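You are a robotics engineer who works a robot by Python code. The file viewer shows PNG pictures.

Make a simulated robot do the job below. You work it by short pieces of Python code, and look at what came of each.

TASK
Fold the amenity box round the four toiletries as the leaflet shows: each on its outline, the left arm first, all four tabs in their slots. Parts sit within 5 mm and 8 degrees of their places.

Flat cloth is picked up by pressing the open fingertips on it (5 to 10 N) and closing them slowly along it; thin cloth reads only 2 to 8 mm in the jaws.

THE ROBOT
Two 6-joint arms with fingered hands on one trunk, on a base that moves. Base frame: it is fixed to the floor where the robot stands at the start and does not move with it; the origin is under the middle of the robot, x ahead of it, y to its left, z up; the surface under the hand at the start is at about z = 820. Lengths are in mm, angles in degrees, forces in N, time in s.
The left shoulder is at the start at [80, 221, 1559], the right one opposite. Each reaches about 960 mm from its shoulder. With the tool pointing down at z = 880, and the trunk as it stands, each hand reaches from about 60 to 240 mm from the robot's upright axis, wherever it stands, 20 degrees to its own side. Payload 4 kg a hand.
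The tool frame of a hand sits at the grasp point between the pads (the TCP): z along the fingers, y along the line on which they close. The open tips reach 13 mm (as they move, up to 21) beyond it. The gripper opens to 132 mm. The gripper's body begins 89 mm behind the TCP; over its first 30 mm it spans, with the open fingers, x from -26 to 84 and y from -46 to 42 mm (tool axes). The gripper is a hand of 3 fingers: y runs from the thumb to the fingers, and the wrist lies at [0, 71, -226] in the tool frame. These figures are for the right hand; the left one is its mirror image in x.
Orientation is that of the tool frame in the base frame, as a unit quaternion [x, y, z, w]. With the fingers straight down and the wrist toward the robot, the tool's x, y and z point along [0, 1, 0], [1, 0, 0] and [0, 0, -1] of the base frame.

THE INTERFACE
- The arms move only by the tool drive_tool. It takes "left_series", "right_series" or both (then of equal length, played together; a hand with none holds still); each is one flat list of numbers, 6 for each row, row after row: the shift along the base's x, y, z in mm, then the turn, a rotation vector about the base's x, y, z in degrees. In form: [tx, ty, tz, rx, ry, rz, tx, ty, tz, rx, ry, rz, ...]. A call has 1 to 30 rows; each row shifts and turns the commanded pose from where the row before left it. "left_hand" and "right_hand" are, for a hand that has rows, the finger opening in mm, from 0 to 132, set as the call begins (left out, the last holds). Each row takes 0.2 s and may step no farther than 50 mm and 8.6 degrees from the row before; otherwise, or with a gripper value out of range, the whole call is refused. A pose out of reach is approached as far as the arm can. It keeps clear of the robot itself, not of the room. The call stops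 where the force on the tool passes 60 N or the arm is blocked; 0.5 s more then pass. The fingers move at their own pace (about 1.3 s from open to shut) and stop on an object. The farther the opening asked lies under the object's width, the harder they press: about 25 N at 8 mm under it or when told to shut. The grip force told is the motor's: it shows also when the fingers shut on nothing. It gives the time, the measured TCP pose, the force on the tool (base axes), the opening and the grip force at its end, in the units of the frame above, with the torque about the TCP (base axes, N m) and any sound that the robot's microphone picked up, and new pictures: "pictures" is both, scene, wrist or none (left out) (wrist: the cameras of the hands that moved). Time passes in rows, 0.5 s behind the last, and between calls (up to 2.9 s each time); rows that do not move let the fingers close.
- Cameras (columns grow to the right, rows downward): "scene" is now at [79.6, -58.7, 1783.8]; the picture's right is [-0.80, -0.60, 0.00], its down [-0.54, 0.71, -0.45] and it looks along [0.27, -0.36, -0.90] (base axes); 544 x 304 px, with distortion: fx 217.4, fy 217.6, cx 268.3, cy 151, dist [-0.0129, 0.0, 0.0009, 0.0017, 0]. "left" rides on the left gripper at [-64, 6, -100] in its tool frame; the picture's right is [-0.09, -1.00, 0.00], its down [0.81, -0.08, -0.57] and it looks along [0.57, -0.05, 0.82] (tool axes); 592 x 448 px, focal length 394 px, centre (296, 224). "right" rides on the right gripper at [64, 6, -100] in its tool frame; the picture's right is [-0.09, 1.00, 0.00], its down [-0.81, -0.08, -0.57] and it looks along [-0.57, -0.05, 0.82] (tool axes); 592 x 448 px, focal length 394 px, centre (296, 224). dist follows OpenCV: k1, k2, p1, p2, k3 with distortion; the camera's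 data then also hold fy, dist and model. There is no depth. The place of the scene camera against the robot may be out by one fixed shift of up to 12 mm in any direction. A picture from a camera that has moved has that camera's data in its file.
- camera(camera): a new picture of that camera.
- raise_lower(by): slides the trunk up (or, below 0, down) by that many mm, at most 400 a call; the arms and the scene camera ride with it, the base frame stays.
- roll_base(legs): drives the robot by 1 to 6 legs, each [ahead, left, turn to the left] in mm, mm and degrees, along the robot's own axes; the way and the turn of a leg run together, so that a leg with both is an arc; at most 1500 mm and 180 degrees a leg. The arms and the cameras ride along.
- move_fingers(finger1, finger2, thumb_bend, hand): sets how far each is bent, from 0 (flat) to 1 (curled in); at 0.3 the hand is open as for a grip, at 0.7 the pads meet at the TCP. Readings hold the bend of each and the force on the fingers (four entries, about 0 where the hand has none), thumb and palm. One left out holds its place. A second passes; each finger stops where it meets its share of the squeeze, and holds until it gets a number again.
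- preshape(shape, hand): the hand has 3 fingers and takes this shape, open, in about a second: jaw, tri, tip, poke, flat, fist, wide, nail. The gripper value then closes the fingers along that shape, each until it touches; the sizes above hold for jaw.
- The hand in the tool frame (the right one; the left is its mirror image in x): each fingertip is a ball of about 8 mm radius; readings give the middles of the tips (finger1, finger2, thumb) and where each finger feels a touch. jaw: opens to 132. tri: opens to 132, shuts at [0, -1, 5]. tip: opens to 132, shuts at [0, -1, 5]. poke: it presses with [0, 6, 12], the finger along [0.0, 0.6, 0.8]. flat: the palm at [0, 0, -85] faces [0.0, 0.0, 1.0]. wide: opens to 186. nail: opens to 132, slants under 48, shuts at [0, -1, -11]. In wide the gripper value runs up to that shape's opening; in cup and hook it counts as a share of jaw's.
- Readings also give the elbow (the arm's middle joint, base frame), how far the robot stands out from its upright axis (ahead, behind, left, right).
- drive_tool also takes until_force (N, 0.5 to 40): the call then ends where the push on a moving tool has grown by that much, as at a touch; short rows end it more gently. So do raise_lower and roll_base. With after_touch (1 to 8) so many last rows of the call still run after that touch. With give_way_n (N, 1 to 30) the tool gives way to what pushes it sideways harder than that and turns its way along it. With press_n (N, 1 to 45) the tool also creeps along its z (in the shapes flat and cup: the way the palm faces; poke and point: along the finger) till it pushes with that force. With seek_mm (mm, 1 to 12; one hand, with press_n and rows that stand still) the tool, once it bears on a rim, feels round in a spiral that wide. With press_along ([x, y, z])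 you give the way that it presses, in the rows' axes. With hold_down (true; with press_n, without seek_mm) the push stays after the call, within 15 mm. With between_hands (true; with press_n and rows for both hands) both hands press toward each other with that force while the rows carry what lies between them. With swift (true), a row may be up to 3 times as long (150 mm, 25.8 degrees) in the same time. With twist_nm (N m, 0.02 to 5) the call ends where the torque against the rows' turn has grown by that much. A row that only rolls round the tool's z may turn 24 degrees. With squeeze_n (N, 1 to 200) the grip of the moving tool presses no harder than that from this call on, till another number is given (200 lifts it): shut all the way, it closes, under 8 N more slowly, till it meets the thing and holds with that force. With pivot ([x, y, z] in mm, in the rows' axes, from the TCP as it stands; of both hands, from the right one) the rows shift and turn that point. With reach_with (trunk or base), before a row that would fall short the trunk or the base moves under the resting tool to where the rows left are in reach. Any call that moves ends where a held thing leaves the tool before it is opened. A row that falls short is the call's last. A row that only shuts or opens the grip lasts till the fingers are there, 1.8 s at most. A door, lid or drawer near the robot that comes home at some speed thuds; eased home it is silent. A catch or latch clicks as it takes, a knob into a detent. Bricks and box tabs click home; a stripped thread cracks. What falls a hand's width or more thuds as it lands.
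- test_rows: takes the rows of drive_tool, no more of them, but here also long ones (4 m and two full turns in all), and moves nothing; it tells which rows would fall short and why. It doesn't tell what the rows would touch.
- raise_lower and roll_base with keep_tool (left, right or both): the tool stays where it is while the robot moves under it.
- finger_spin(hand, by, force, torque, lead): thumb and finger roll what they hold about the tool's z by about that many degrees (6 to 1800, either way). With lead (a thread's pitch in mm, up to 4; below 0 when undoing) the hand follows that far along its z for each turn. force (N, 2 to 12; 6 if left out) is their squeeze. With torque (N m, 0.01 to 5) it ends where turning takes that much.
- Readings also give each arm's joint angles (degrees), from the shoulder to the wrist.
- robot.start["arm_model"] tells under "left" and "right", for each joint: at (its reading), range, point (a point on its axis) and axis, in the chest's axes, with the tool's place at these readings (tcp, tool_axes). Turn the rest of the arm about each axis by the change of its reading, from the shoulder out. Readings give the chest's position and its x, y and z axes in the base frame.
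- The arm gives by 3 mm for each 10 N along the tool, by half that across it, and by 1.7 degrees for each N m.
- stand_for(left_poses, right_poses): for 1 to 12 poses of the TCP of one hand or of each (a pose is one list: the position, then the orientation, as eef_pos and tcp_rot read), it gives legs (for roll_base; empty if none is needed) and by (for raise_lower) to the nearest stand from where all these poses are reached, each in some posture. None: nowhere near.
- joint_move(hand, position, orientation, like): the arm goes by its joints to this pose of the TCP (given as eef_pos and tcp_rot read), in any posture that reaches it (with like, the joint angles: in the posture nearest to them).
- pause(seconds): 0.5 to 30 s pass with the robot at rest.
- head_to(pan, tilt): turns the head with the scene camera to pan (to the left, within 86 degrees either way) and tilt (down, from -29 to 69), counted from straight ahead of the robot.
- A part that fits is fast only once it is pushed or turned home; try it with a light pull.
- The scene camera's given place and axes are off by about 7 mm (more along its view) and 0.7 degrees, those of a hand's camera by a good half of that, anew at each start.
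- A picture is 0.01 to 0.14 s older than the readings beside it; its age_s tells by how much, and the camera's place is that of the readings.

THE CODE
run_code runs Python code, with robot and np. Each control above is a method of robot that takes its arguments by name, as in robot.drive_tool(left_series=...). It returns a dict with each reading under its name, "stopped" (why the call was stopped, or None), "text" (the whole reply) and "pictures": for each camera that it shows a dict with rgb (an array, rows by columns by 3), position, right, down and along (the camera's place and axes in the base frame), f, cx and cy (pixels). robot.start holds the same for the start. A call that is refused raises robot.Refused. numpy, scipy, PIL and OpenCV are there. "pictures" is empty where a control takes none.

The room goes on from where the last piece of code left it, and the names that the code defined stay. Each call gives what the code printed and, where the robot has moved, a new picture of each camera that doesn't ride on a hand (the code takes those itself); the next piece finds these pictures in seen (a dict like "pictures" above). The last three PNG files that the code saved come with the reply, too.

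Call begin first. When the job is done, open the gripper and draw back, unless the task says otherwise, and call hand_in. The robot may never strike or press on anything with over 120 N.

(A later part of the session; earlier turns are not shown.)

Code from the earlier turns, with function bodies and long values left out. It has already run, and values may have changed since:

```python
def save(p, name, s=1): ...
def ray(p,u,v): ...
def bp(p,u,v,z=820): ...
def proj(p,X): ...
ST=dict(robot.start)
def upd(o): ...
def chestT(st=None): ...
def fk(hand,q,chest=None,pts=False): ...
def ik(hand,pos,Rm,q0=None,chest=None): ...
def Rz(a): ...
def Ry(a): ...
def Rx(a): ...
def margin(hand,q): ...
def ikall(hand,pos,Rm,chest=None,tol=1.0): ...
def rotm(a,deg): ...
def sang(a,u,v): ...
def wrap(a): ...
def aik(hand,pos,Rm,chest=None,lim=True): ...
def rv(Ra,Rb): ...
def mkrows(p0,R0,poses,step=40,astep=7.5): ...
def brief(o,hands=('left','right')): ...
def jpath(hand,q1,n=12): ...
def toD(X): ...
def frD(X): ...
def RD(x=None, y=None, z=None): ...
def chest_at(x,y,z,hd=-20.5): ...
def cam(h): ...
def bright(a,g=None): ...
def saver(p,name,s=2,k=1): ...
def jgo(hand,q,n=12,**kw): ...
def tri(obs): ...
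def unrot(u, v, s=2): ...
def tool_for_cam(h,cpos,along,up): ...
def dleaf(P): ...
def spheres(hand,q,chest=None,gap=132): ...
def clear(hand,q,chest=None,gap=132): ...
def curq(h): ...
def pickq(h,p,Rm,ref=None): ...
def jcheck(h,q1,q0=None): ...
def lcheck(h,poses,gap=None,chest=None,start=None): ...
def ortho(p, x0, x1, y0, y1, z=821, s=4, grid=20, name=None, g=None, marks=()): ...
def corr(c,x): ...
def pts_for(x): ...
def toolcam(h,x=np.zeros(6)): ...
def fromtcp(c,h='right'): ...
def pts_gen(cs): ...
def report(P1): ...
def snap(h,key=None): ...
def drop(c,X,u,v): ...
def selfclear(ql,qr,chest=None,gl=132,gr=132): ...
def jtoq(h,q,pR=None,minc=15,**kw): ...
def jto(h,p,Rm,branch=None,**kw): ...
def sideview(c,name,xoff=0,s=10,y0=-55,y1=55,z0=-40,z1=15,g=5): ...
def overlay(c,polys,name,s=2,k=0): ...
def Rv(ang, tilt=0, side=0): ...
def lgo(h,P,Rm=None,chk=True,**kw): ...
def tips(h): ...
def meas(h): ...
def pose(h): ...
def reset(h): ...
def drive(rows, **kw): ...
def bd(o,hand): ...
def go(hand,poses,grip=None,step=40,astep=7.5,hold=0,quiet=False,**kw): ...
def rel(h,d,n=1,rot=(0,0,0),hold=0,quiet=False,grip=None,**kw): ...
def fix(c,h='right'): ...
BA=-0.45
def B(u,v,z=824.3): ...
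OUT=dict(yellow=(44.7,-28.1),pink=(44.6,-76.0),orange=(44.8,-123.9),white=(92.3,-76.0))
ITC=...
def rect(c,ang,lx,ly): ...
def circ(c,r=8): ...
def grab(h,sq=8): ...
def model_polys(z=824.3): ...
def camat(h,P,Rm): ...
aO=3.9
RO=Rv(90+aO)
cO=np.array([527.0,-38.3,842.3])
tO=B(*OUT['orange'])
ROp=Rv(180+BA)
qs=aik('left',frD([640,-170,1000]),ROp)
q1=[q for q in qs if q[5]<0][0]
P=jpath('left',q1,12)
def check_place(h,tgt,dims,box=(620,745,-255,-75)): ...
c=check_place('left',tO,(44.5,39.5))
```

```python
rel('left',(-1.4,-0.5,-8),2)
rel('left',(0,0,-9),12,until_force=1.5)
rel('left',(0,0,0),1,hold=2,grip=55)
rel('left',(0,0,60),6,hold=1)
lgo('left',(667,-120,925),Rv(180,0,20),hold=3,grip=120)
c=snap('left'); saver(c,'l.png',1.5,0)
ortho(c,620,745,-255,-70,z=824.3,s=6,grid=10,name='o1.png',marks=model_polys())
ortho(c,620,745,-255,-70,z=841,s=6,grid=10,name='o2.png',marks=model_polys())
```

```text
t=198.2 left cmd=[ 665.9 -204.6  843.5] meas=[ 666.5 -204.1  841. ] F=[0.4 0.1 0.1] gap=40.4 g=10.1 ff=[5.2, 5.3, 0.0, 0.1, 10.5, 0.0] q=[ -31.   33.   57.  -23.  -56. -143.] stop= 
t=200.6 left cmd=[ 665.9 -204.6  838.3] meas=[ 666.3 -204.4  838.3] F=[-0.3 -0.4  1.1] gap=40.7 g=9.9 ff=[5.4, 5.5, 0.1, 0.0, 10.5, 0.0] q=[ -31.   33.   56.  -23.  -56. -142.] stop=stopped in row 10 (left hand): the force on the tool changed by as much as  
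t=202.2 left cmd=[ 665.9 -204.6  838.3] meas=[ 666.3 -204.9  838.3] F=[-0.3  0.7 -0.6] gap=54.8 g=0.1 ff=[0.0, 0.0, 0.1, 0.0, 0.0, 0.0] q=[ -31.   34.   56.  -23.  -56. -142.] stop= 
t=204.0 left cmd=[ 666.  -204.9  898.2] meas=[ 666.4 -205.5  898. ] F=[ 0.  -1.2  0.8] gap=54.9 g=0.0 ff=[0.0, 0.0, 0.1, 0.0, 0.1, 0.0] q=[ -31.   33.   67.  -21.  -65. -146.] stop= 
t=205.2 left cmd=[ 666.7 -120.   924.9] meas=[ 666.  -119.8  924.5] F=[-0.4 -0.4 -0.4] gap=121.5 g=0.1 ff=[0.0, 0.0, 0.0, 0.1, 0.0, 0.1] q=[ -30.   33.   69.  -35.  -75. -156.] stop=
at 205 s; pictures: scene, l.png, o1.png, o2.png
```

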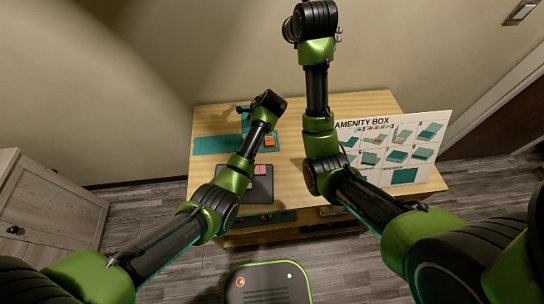

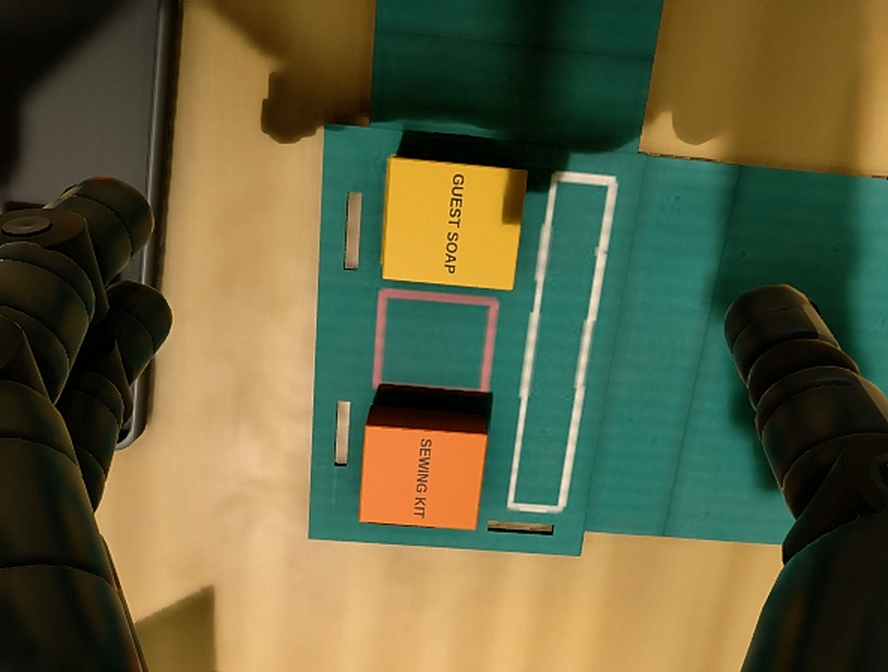

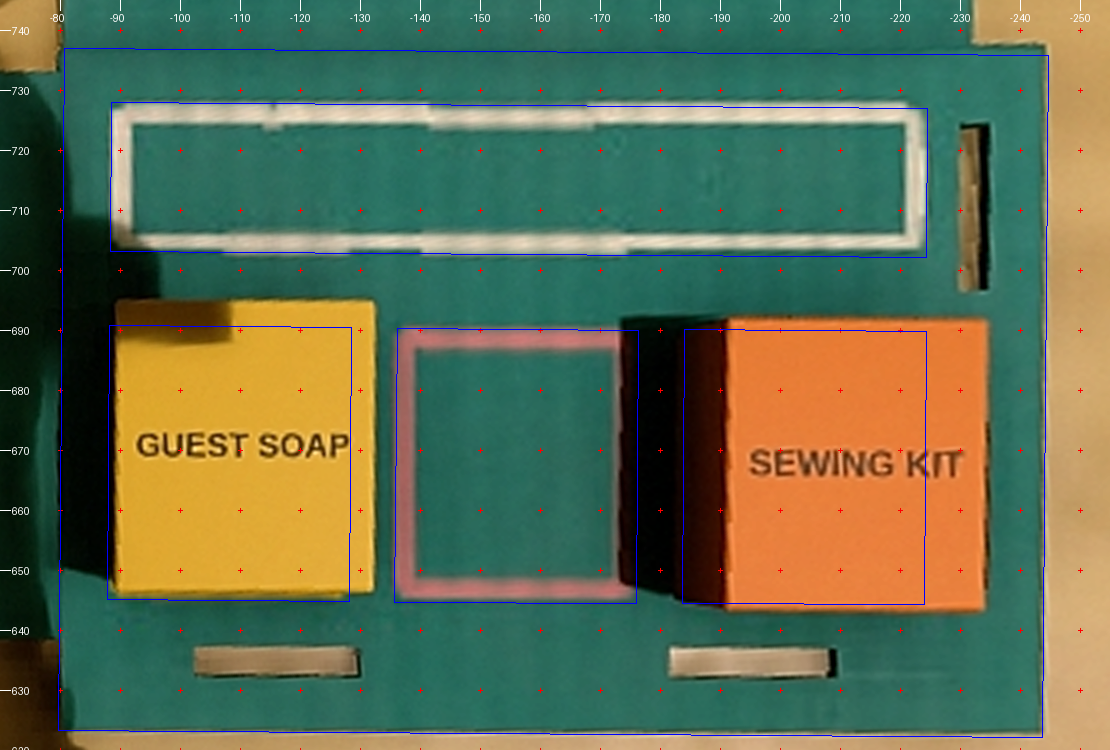

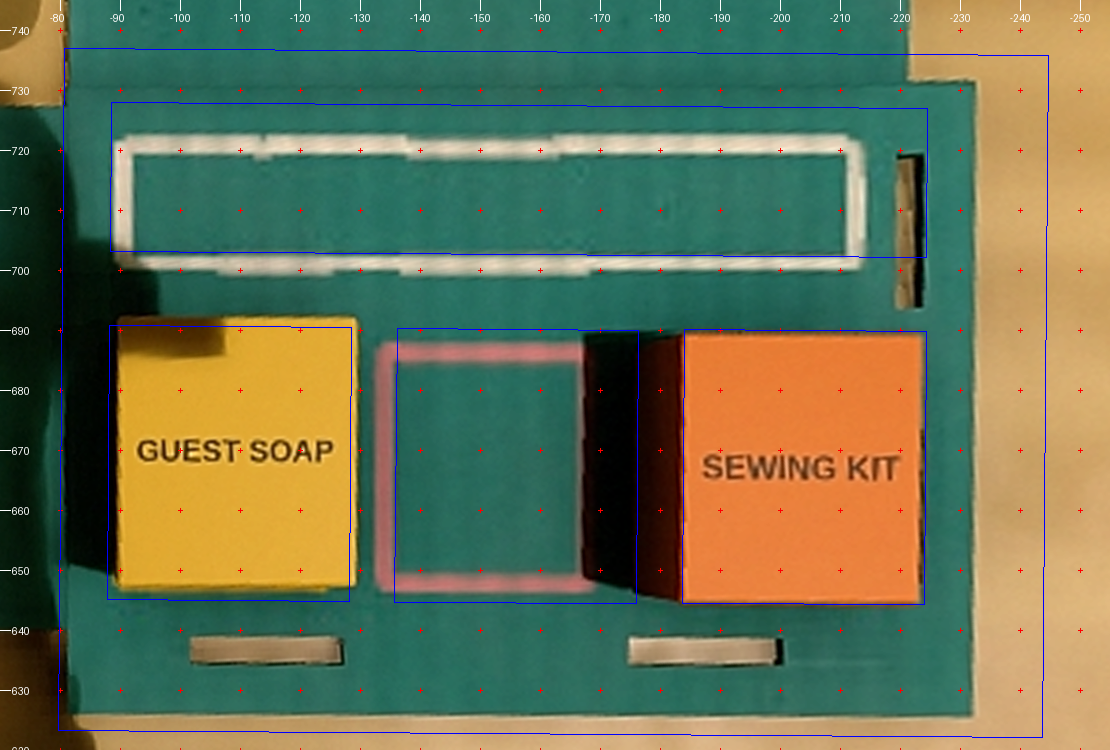

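```python
lgo('left',(669.8,-109.6,875),ROp,grip=58,hold=4)
lgo('left',(669.8,-109.6,839.0),ROp,step=5,until_force=3)
grab('left',6)
rel('left',(0,0,2),1,quiet=True); rel('left',(-1.9,1.3,0),1,quiet=True)
rel('left',(0,0,-6),8,until_force=1.5)
rel('left',(0,0,0),1,hold=2,grip=56)
rel('left',(0,0,60),6,hold=1)
lgo('left',(667,-120,925),Rv(180,0,20),hold=3,grip=120)
c=snap('left')
ortho(c,620,745,-255,-70,z=824.3,s=6,grid=10,name='o1.png',marks=model_polys())
ortho(c,620,745,-255,-70,z=841,s=6,grid=10,name='o2.png',marks=model_polys())
```

```text
t=207.1 left cmd=[ 670.1 -109.1  875.1] meas=[ 671.2 -107.2  875.6] F=[0.4 0.3 0.4] gap=56.7 g=0.1 ff=[0.0, 0.0, 0.0, 0.0, 0.0, 0.1] q=[ -22.   26.   74.  -16.  -63. -156.] stop= 
t=209.2 left cmd=[ 669.7 -109.6  839.2] meas=[ 669.3 -109.5  840. ] F=[-0.2 -0.6 -0.4] gap=57.1 g=0.0 ff=[0.0, 0.0, 0.0, 0.0, 0.1, 0.0] q=[ -22.   26.   69.  -17.  -58. -154.] stop= 
t=211.0 left cmd=[ 669.7 -109.6  839.2] meas=[ 669.3 -109.5  839.8] F=[ 0.4 -0.4  0.4] gap=40.8 g=5.8 ff=[2.9, 2.5, 0.0, 0.1, 5.5, 0.0] q=[ -22.   26.   69.  -17.  -58. -154.] stop= 
t=214.1 left cmd=[ 667.6 -108.1  839.2] meas=[ 666.2 -107.5  839.2] F=[-0.7 -0.7  1.4] gap=40.8 g=6.2 ff=[3.0, 2.8, 0.0, 0.0, 5.7, 0.1] q=[ -22.   25.   69.  -16.  -58. -154.] stop=stopped in row 6 (left hand): the force on the tool changed by as much as w 
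t=215.6 left cmd=[ 667.6 -108.1  839.2] meas=[ 666.1 -107.7  839.1] F=[-0.5  0.  -0.2] gap=55.3 g=0.0 ff=[0.0, 0.1, 0.0, 0.0, 0.0, 0.0] q=[ -22.   25.   69.  -17.  -58. -154.] stop= 
t=217.4 left cmd=[ 666.8 -108.6  899.1] meas=[ 665.2 -109.4  899. ] F=[-0.3 -0.   0.4] gap=55.3 g=0.0 ff=[0.1, 0.0, 0.1, 0.0, 0.0, 0.0] q=[ -22.   26.   79.  -15.  -67. -157.] stop= 
t=218.8 left cmd=[ 667.1 -120.   925.1] meas=[ 667.2 -120.1  925.4] F=[-0.1 -0.   0.5] gap=121.4 g=0.0 ff=[0.0, 0.0, 0.0, 0.1, 0.0, 0.0] q=[ -30.   33.   69.  -35.  -74. -156.] stop=
at 219 s; pictures: scene, o1.png, o2.png
```

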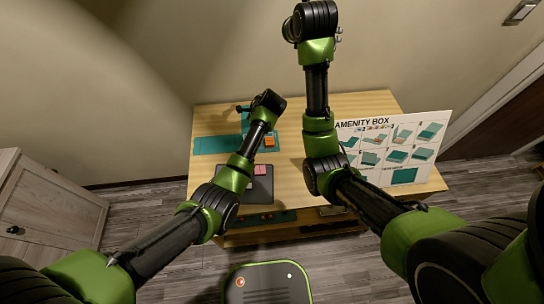

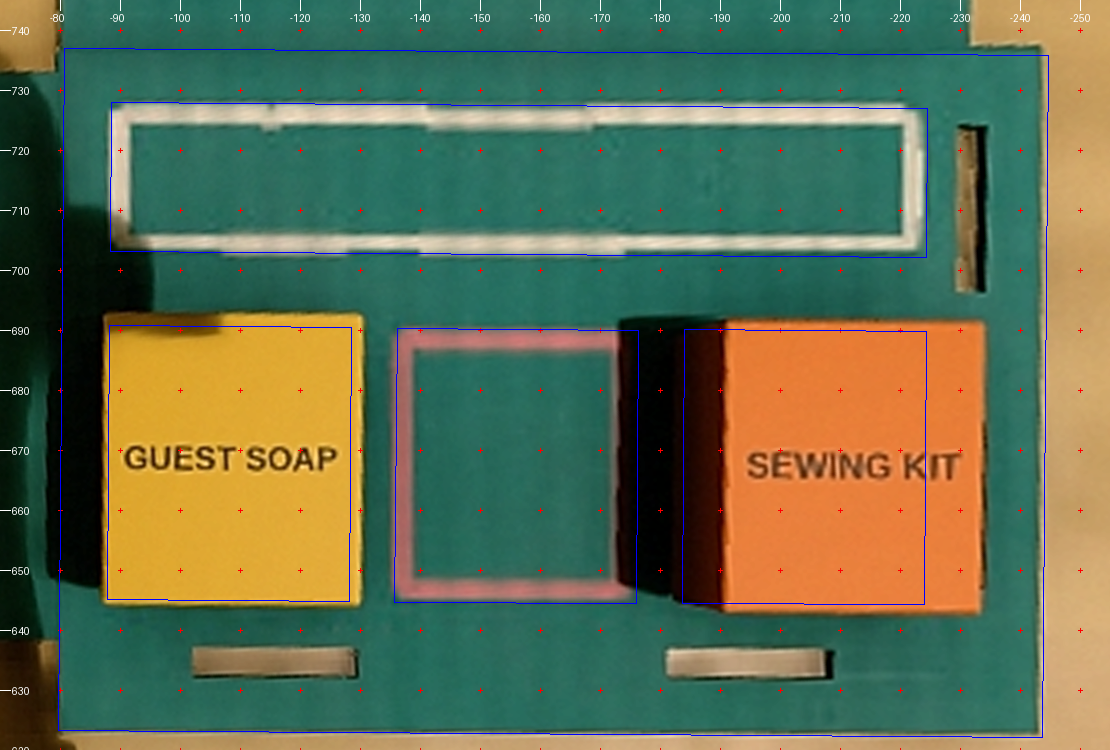

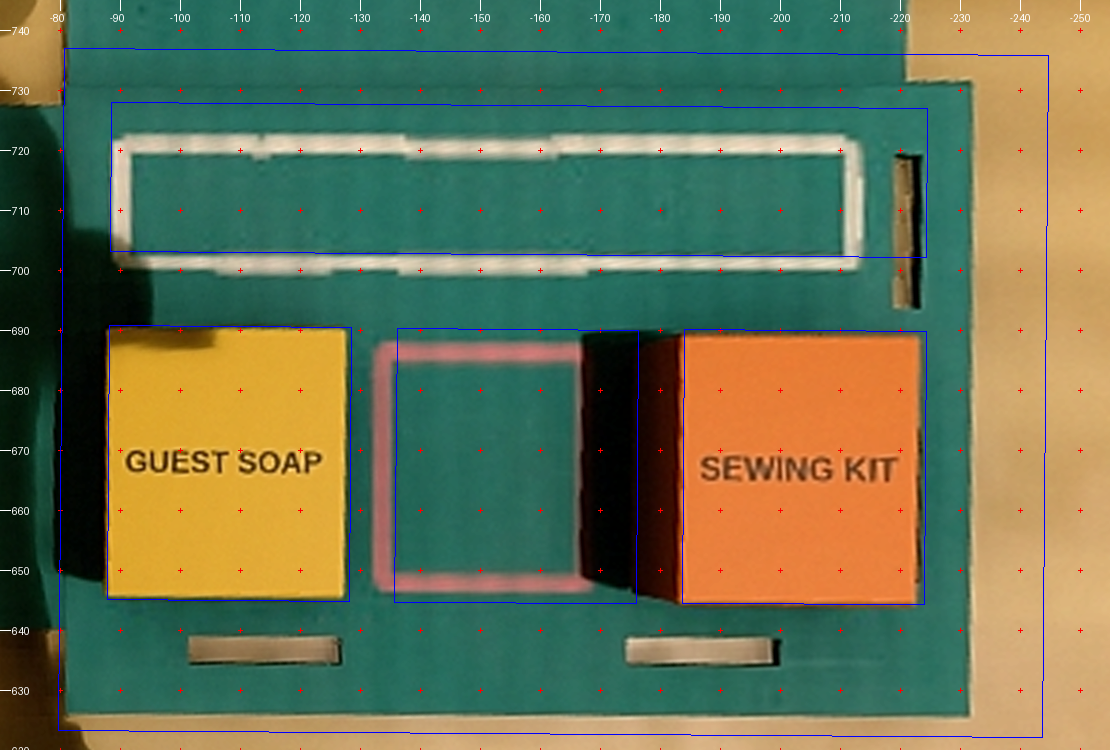

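```python
rel('left',(0,0,70),2)
qLpark=np.array([8,30,0,108,-15,-80,-150.]); print(toD(fk('left',qLpark)[0]))
jtoq('left',qLpark)
cP,aP=ITC['pink']; RP=Rv(270+aP)
jto('right',frD([*cP[:2],940]),RP,branch=-1,grip=60)
lgo('right',(*cP[:2],872),RP,hold=3)
c=snap('right')
ortho(c,485,575,-210,-95,z=842.4,s=7,grid=10,name='o.png',marks=[rect(cP,aP,39.5,44.5)]+[circ(t) for t in tips('right')])
```

```text
t=219.8 left cmd=[ 667.2 -120.   995.1] meas=[ 667.9 -119.7  995.1] F=[-0.3 -0.6  0.2] gap=121.4 g=0.0 ff=[0.1, 0.0, 0.0, 0.1, 0.0, 0.0] q=[ -30.   35.   77.  -33.  -83. -162.] stop= 
[ 707.7  197.5 1137.7]
t=223.3 left cmd=[ 707.3  197.7 1138.3] meas=[ 705.6  199.  1140.9] F=[-0.4 -0.1  0.6] gap=121.4 g=0.2 ff=[0.0, 0.0, 0.0, 0.1, 0.0, 0.0] q=[   8.   30.  110.  -14.  -81. -151.] stop= 
t=226.5 right cmd=[ 528.3 -149.   939.7] meas=[ 526.8 -148.8  937.9] F=[-0.6 -0.  -0.3] gap=59.8 g=0.1 ff=[0.0, 0.1, 0.1, 0.1, 0.0, 0.0] q=[ -17.   14.  104.   38. -100.  121.] stop= 
t=227.7 right cmd=[ 528.2 -148.8  872.1] meas=[ 525.7 -147.1  872.9] F=[-0.6  0.3 -0.4] gap=59.8 g=0.1 ff=[0.0, 0.0, 0.0, 0.0, 0.0, 0.1] q=[-17.  11.  96.  38. -91. 115.] stop=
at 228 s; pictures: scene, o.png
```

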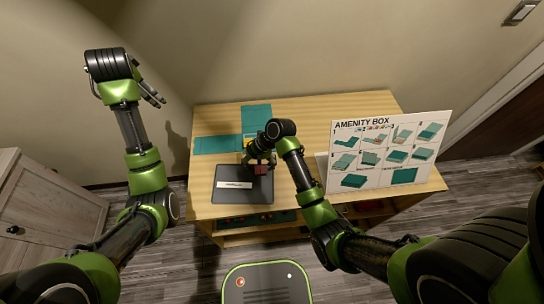

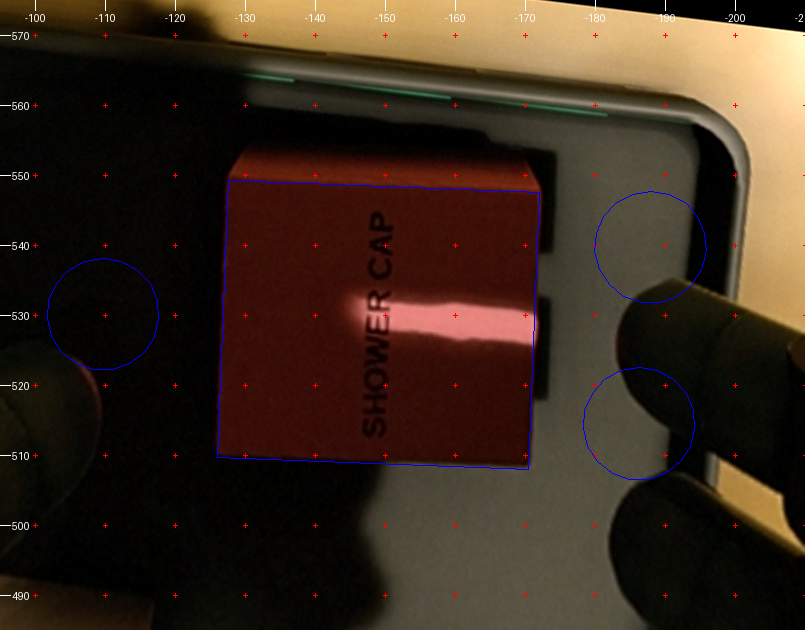

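```python
rel('right',(0,0,0),1,grip=55,quiet=True)
lgo('right',(cP[0],cP[1],840.0),RP,step=4,until_force=3)
o=grab('right',10); print(tips('right'))
assert 38<ST['right_finger_gap']<45
rel('right',(0,0,32),4,hold=1)
lgo('right',(570,-120,980),Rv(260,15))
tP=B(*OUT['pink'])
jto('right',frD([640,-120,1000]),ROp,branch=-1)
lgo('right',(tP[0],tP[1],900),ROp,step=30)
lgo('right',(tP[0],tP[1],866),ROp,step=15,hold=3)
c=check_place('right',tP,(44.5,39.5))
```

```text
t=230.9 right cmd=[ 528.5 -149.1  839.6] meas=[ 528.1 -149.1  837.4] F=[ 0.8 -0.6 -0.1] gap=54.6 g=0.0 ff=[0.1, 0.0, 0.0, 0.1, 0.1, 0.0] q=[-16.  10.  90.  38. -87. 111.] stop= 
t=232.3 right cmd=[ 528.5 -149.1  839.6] meas=[ 528.1 -149.1  837.3] F=[ 0.  -0.4  0.5] gap=41.1 g=9.9 ff=[4.4, 4.3, 0.0, 0.0, 8.7, 0.0] q=[-16.  10.  90.  38. -87. 111.] stop= 
[[ 539.7 -178.8  834.3]
 [ 515.3 -177.   834.3]
 [ 529.2 -121.5  835.2]]
t=233.6 right cmd=[ 528.4 -148.8  871.6] meas=[ 528.1 -147.4  871.3] F=[-0.7  0.6 -1. ] gap=41.1 g=9.8 ff=[4.3, 4.3, 0.0, 0.0, 8.6, 0.1] q=[-17.  11.  95.  38. -91. 114.] stop= 
t=234.8 right cmd=[ 570.4 -119.9  980.3] meas=[ 572.8 -119.   982.4] F=[0.2 0.7 0.5] gap=41.1 g=10.0 ff=[4.2, 4.3, 0.0, 0.0, 8.6, 0.0] q=[-21.  14. 109.  28. -87. 124.] stop= 
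t=245.0 right cmd=[ 639.9 -119.6  999.8] meas=[ 639.8 -119.2 1000.9] F=[ 0.3 -0.3 -0.2] gap=40.8 g=9.9 ff=[4.1, 4.3, 0.1, 0.0, 8.4, 0.1] q=[ -26.   28.   92.  -17.  -84. -157.] stop= 
t=246.5 right cmd=[ 667.2 -156.   899.8] meas=[ 666.8 -155.3  898.7] F=[-0.2  0.8 -0.6] gap=40.8 g=10.4 ff=[4.3, 4.2, 0.0, 0.0, 8.3, 0.0] q=[ -21.   25.   80.  -15.  -67. -157.] stop= 
t=247.7 right cmd=[ 667.2 -156.3  865.8] meas=[ 666.8 -157.4  864.5] F=[ 0.5 -0.4  0.9] gap=40.8 g=9.4 ff=[4.3, 4.2, 0.0, 0.0, 8.4, 0.0] q=[ -21.   24.   75.  -15.  -62. -156.] stop=
at 248 s; pictures: scene, o1.png, o2.png, c.png
```

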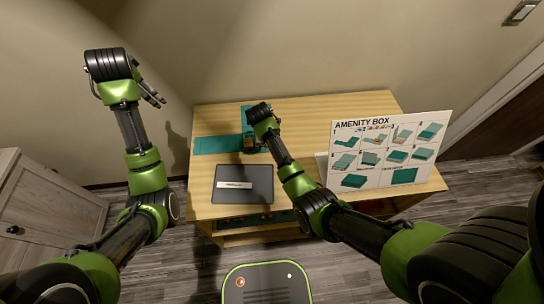

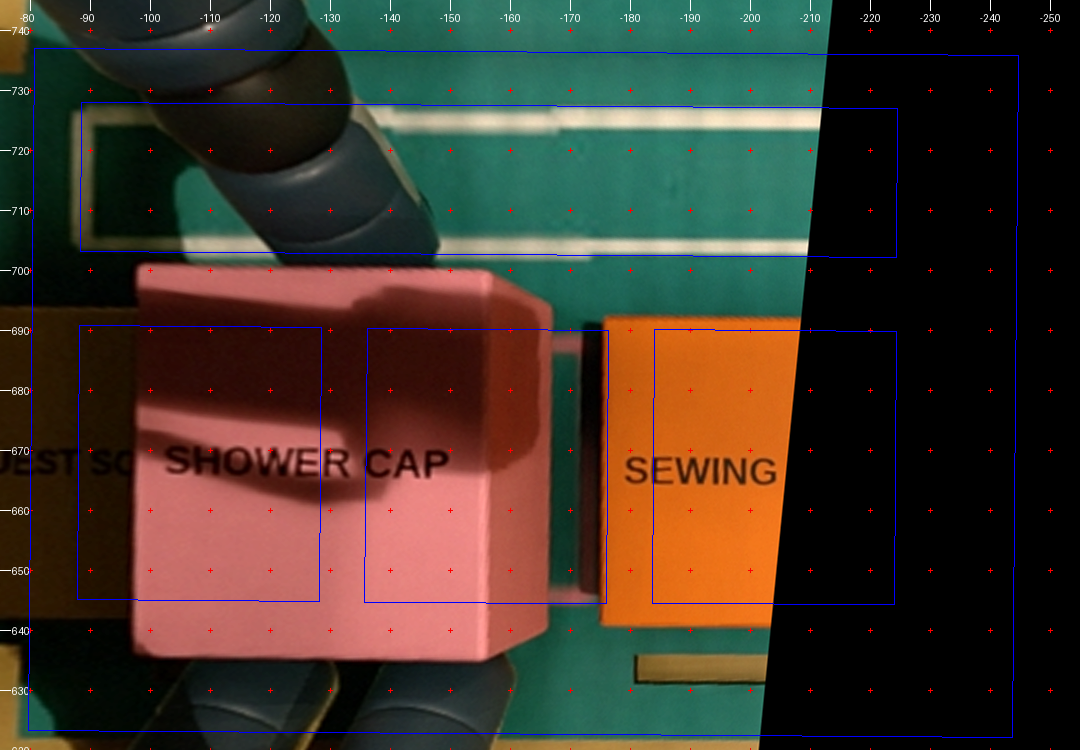

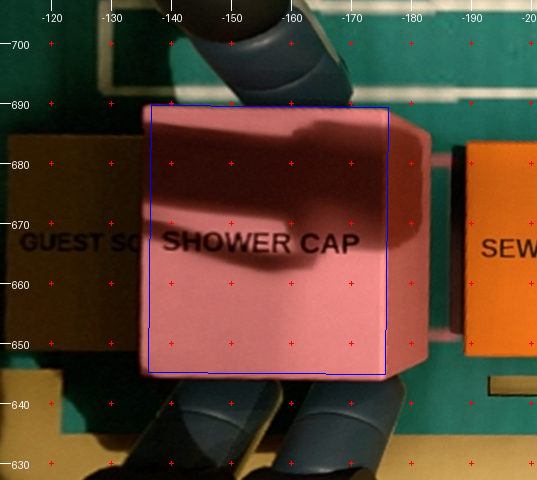

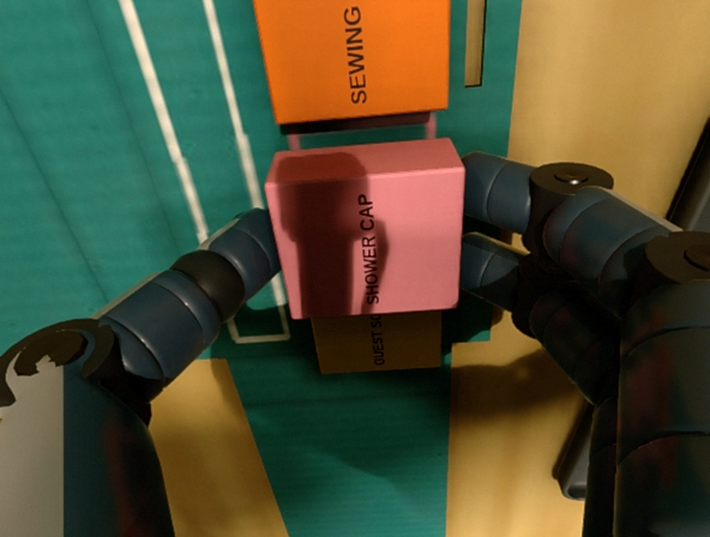

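```python
rel('right',(0,0,-22),6,until_force=2)
rel('right',(0,0,-9),12,until_force=1.5)
rel('right',(0,0,0),1,hold=2,grip=55)
rel('right',(0,0,70),7,hold=1)
cW,aW=ITC['white']; RW=Rv(180+aW)
lgo('right',(*cW[:2],910),RW,grip=44)
lgo('right',(*cW[:2],872),RW,hold=3)
c=snap('right')
ortho(c,425,525,-125,40,z=842.4,s=6,grid=10,name='o.png',marks=[rect(cW,aW,23.5,135.4)]+[circ(t) for t in tips('right')])
```

```text
t=249.5 right cmd=[ 667.4 -156.5  843.7] meas=[ 668.2 -157.6  843. ] F=[ 0.4  0.  -0.5] gap=40.8 g=10.1 ff=[4.3, 4.2, 0.0, 0.1, 8.4, 0.1] q=[ -21.   25.   71.  -16.  -58. -154.] stop= 
t=252.0 right cmd=[ 667.4 -156.5  838.3] meas=[ 667.7 -157.4  838.3] F=[0.2 0.1 1.6] gap=39.5 g=10.1 ff=[4.6, 4.0, 0.0, 0.0, 8.6, 0.0] q=[ -21.   25.   70.  -16.  -58. -154.] stop=stopped in row 10 (right hand): the force on the tool changed by as much as 
t=253.5 right cmd=[ 667.4 -156.5  838.3] meas=[ 667.8 -155.7  838.1] F=[ 0.2 -0.6  1. ] gap=55.4 g=0.2 ff=[0.0, 0.1, 0.0, 0.0, 0.1, 0.0] q=[ -21.   25.   70.  -16.  -58. -154.] stop= 
t=255.6 right cmd=[ 667.1 -156.5  908.6] meas=[ 666.6 -156.5  909.1] F=[-0.6 -0.  -1. ] gap=55.4 g=0.0 ff=[0.0, 0.1, 0.1, 0.0, 0.1, 0.1] q=[ -21.   25.   81.  -15.  -69. -158.] stop= 
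t=257.5 right cmd=[473.  -43.8 909.5] meas=[473.5 -46.5 908. ] F=[ 0.3 -0.1  0.1] gap=43.6 g=0.1 ff=[0.0, 0.1, 0.1, 0.0, 0.0, 0.1] q=[ -45.   10.  102.  -32.  -86. -132.] stop= 
t=258.3 right cmd=[473.  -43.2 872. ] meas=[473.5 -44.3 872.1] F=[-0.  -0.2  0.2] gap=43.6 g=0.1 ff=[0.0, 0.0, 0.0, 0.0, 0.1, 0.1] q=[ -46.   10.   97.  -32.  -82. -129.] stop=
at 258 s; pictures: scene, o.png
```

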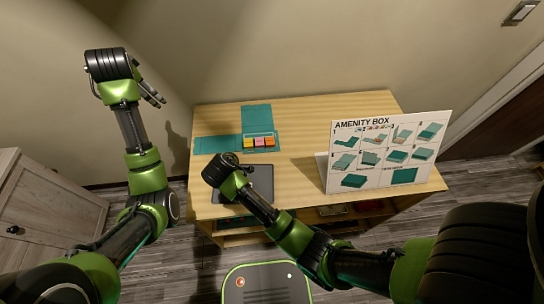

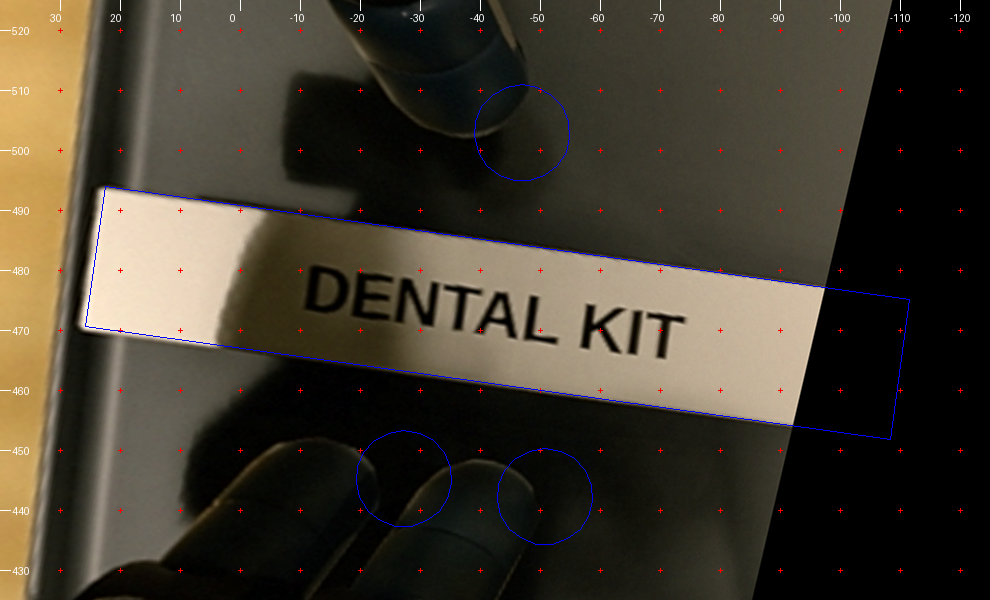

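```python
lgo('right',(cW[0],cW[1]+0.6,840.5),RW,step=4,until_force=3,grip=38)
o=grab('right',12); print(tips('right'))
assert 17<ST['right_finger_gap']<25
rel('right',(0,0,48),6,hold=1)
tW=B(*OUT['white']); tW2=B(OUT['white'][0]+19,OUT['white'][1])
lgo('right',(tW2[0],tW2[1],895),ROp,step=25)
lgo('right',(tW2[0],tW2[1],862),ROp,step=15,hold=3)
c=check_place('right',tW2,(23.5,135.4),box=(650,775,-235,-60))
```

```text
t=260.5 right cmd=[472.9 -42.2 840.6] meas=[473.1 -41.4 840.9] F=[0.1 0.3 0.2] gap=39.0 g=0.0 ff=[0.0, 0.0, 0.0, 0.1, 0.0, 0.0] q=[ -46.    9.   92.  -32.  -78. -126.] stop= 
t=262.5 right cmd=[472.9 -42.2 840.6] meas=[473.3 -41.2 840.8] F=[0.7 0.1 0.3] gap=21.4 g=11.9 ff=[5.8, 5.2, 0.0, 0.1, 11.1, 0.1] q=[ -46.    9.   92.  -32.  -78. -126.] stop= 
[[453.8 -51.  836.2]
 [457.3 -28.1 835.9]
 [491.1 -45.  838.2]]
t=264.2 right cmd=[473.  -42.1 888.6] meas=[473.8 -41.7 888.6] F=[-0.6 -0.7 -0.7] gap=21.4 g=12.2 ff=[5.8, 5.2, 0.1, 0.0, 11.0, 0.0] q=[ -46.   10.   99.  -32.  -84. -130.] stop= 
t=267.3 right cmd=[ 734.  -156.7  895.1] meas=[ 733.8 -157.   895.7] F=[-0.1 -0.  -1.2] gap=21.2 g=12.2 ff=[5.7, 5.8, 0.0, 0.1, 11.4, 0.1] q=[ -19.   36.   60.  -14.  -59. -158.] stop= 
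t=268.5 right cmd=[ 733.9 -156.5  861.7] meas=[ 733.  -155.4  860.1] F=[ 0.1 -0.7 -0.8] gap=21.2 g=11.4 ff=[5.7, 5.8, 0.0, 0.0, 11.4, 0.1] q=[ -19.   37.   54.  -16.  -53. -156.] stop=
at 269 s; pictures: scene, o1.png, o2.png, c.png
```

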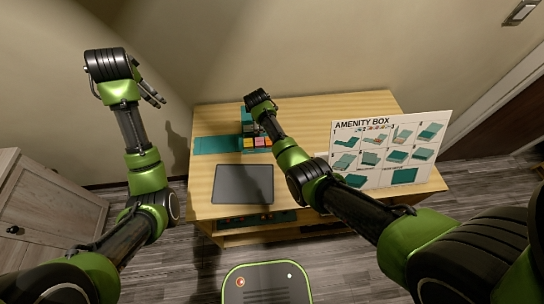

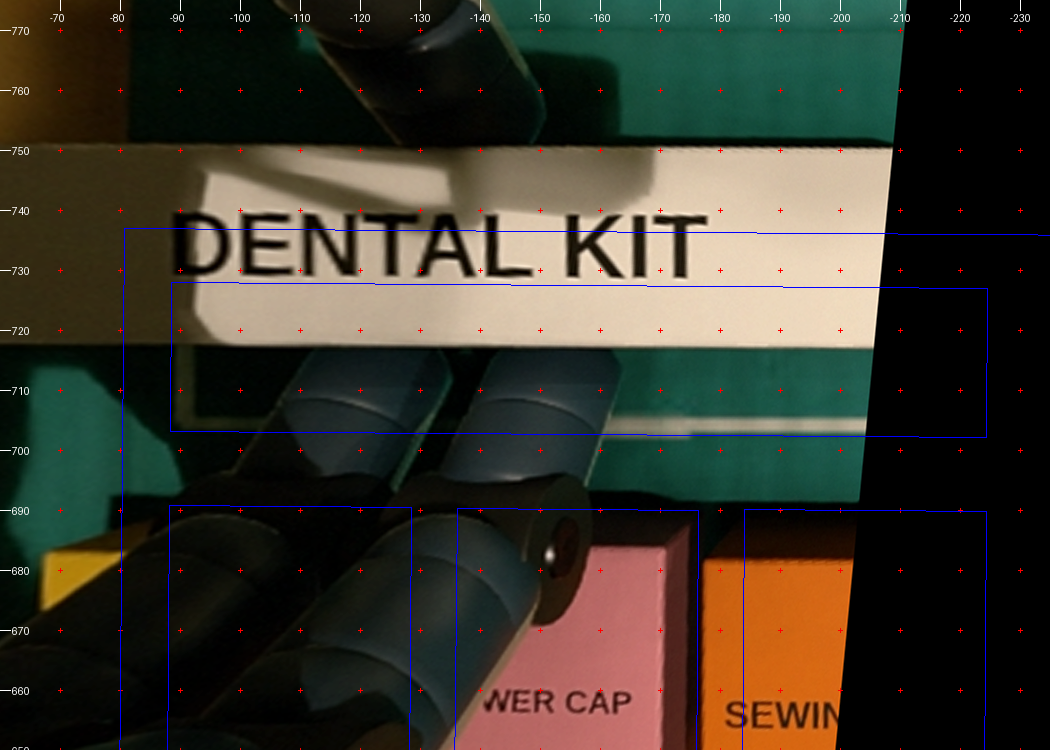

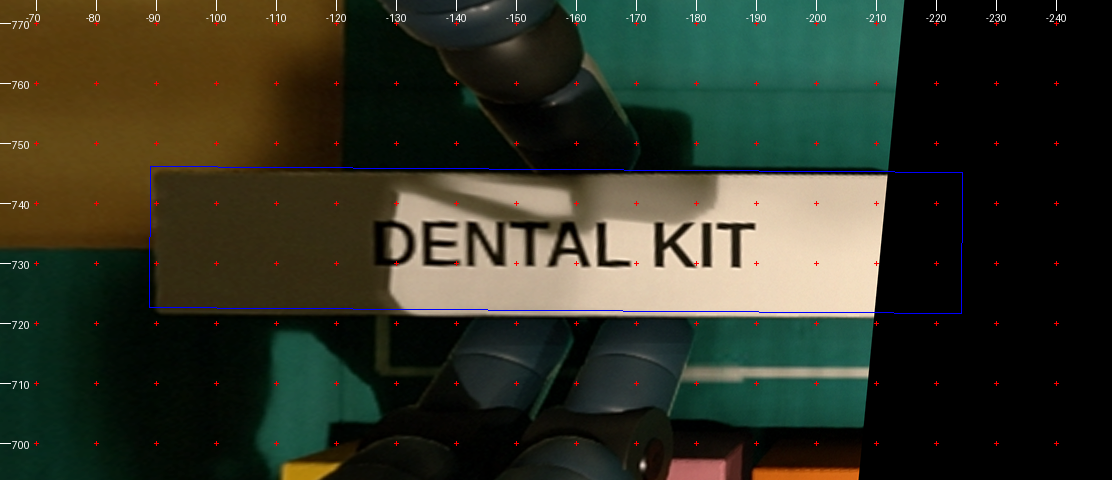

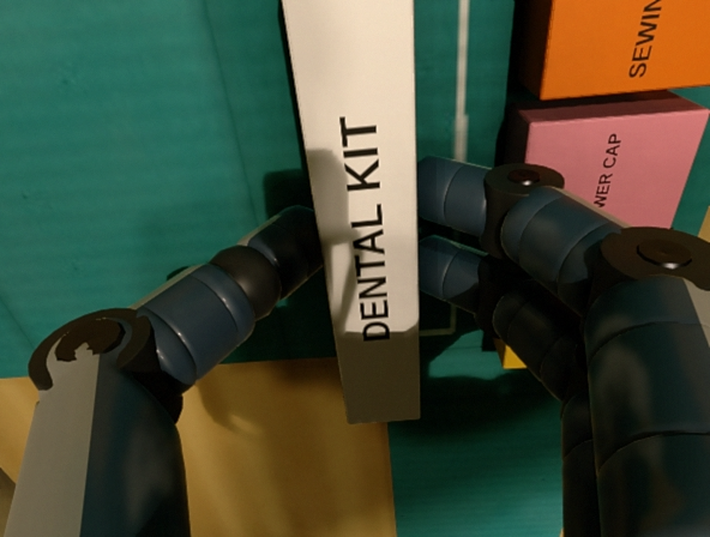

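```python
rel('right',(1,0.3,-17),5,until_force=2)
rel('right',(0,0,-9),12,until_force=1.5)
rel('right',(0,0,0),1,hold=2,grip=30)
rel('right',(0,0,60),6,hold=1)
lgo('right',(685,-190,925),Rv(180,0,-18),hold=5,grip=132)
c=snap('right')
ortho(c,620,765,-255,-70,z=824.3,s=6,grid=10,name='o1.png',marks=model_polys())
ortho(c,620,765,-255,-70,z=841,s=6,grid=10,name='o2.png',marks=model_polys())
```

```text
t=270.0 right cmd=[ 734.9 -155.8  844.8] meas=[ 735.  -153.5  845. ] F=[ 0.7  0.1 -0.2] gap=21.2 g=12.1 ff=[5.5, 5.2, 0.1, 0.0, 10.8, 0.1] q=[ -19.   38.   50.  -16.  -50. -154.] stop= 
t=272.5 right cmd=[ 734.9 -155.8  837.5] meas=[ 736.3 -155.4  837.5] F=[-0.1  0.1  0.6] gap=21.2 g=11.8 ff=[5.5, 5.5, 0.0, 0.1, 10.7, 0.1] q=[ -19.   38.   47.  -17.  -48. -154.] stop=stopped in row 10 (right hand): the force on the tool changed by as much as 
t=273.9 right cmd=[ 734.9 -155.8  837.5] meas=[ 736.3 -155.5  837.3] F=[-0.7 -0.8  0. ] gap=28.6 g=0.0 ff=[0.0, 0.0, 0.0, 0.1, 0.1, 0.0] q=[ -19.   38.   47.  -17.  -48. -154.] stop= 
t=275.6 right cmd=[ 734.8 -155.5  897.8] meas=[ 734.7 -154.8  898.4] F=[ 0.2 -0.  -0.4] gap=29.8 g=0.0 ff=[0.0, 0.0, 0.1, 0.1, 0.1, 0.0] q=[ -19.   37.   60.  -14.  -59. -158.] stop= 
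t=277.3 right cmd=[ 685.  -189.6  925.7] meas=[ 685.1 -188.5  927.6] F=[0.2 0.2 0.4] gap=131.0 g=0.0 ff=[0.1, 0.1, 0.0, 0.0, 0.1, 0.1] q=[ -24.   31.   74.  -30.  -72. -162.] stop=
at 277 s; pictures: scene, o1.png, o2.png
```

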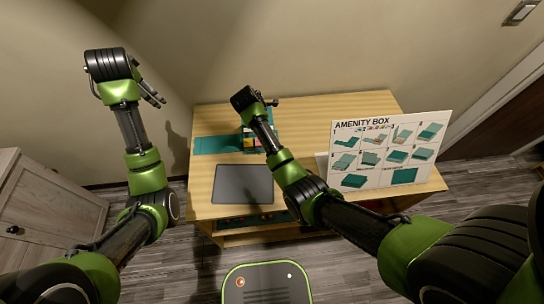

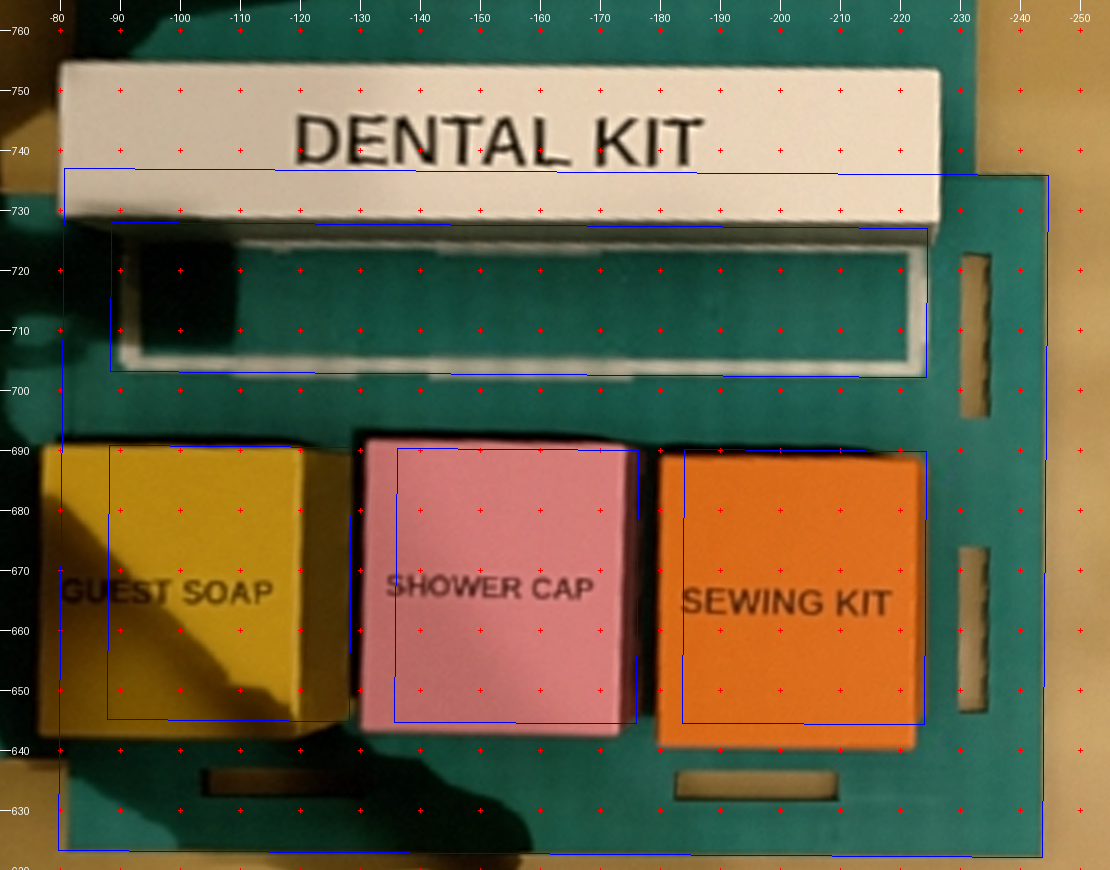

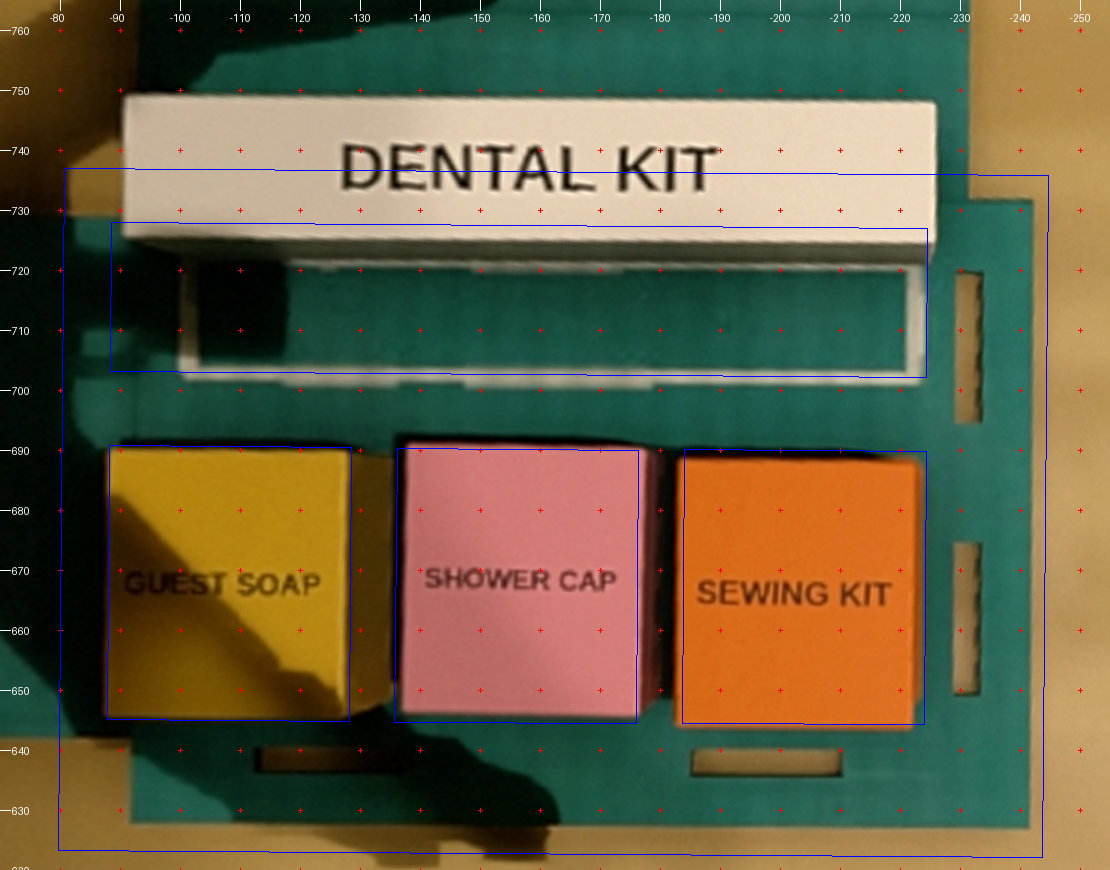

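```python
lgo('right',(690,-158,870),ROp,hold=1)
lgo('right',(690,-158,838.5),ROp,step=5,until_force=2.5); print(tips('right'))
lgo('right',(665,-158.2,838.5),ROp,step=1.5,hold=2)
c=snap('right'); saver(c,'r.png',1.5,0)
ortho(c,620,765,-255,-70,z=824.3,s=6,grid=10,name='o1.png',marks=model_polys())
ortho(c,620,765,-255,-70,z=841,s=6,grid=10,name='o2.png',marks=model_polys())
```

```text
t=278.5 right cmd=[ 689.7 -158.3  870.3] meas=[ 688.7 -159.4  871.3] F=[ 0.6 -0.3  0.1] gap=131.0 g=0.1 ff=[0.0, 0.1, 0.0, 0.0, 0.0, 0.1] q=[ -20.   28.   70.  -15.  -60. -157.] stop= 
t=280.5 right cmd=[ 690.  -158.1  838.5] meas=[ 690.3 -158.8  838.2] F=[ 0.5 -0.1 -0.6] gap=131.0 g=0.1 ff=[0.0, 0.0, 0.0, 0.1, 0.0, 0.0] q=[ -20.   28.   64.  -16.  -55. -155.] stop= 
[[ 616.  -169.   833.9]
 [ 615.7 -145.7  833.3]
 [ 764.4 -159.   834.5]]
t=284.3 right cmd=[ 665.1 -158.2  838.5] meas=[ 665.6 -157.9  838.3] F=[ 0.6 -0.3  0.3] gap=131.0 g=0.1 ff=[0.0, 0.1, 0.0, 0.1, 0.0, 0.1] q=[ -21.   24.   71.  -16.  -58. -155.] stop=
at 284 s; pictures: scene, r.png, o1.png, o2.png
```

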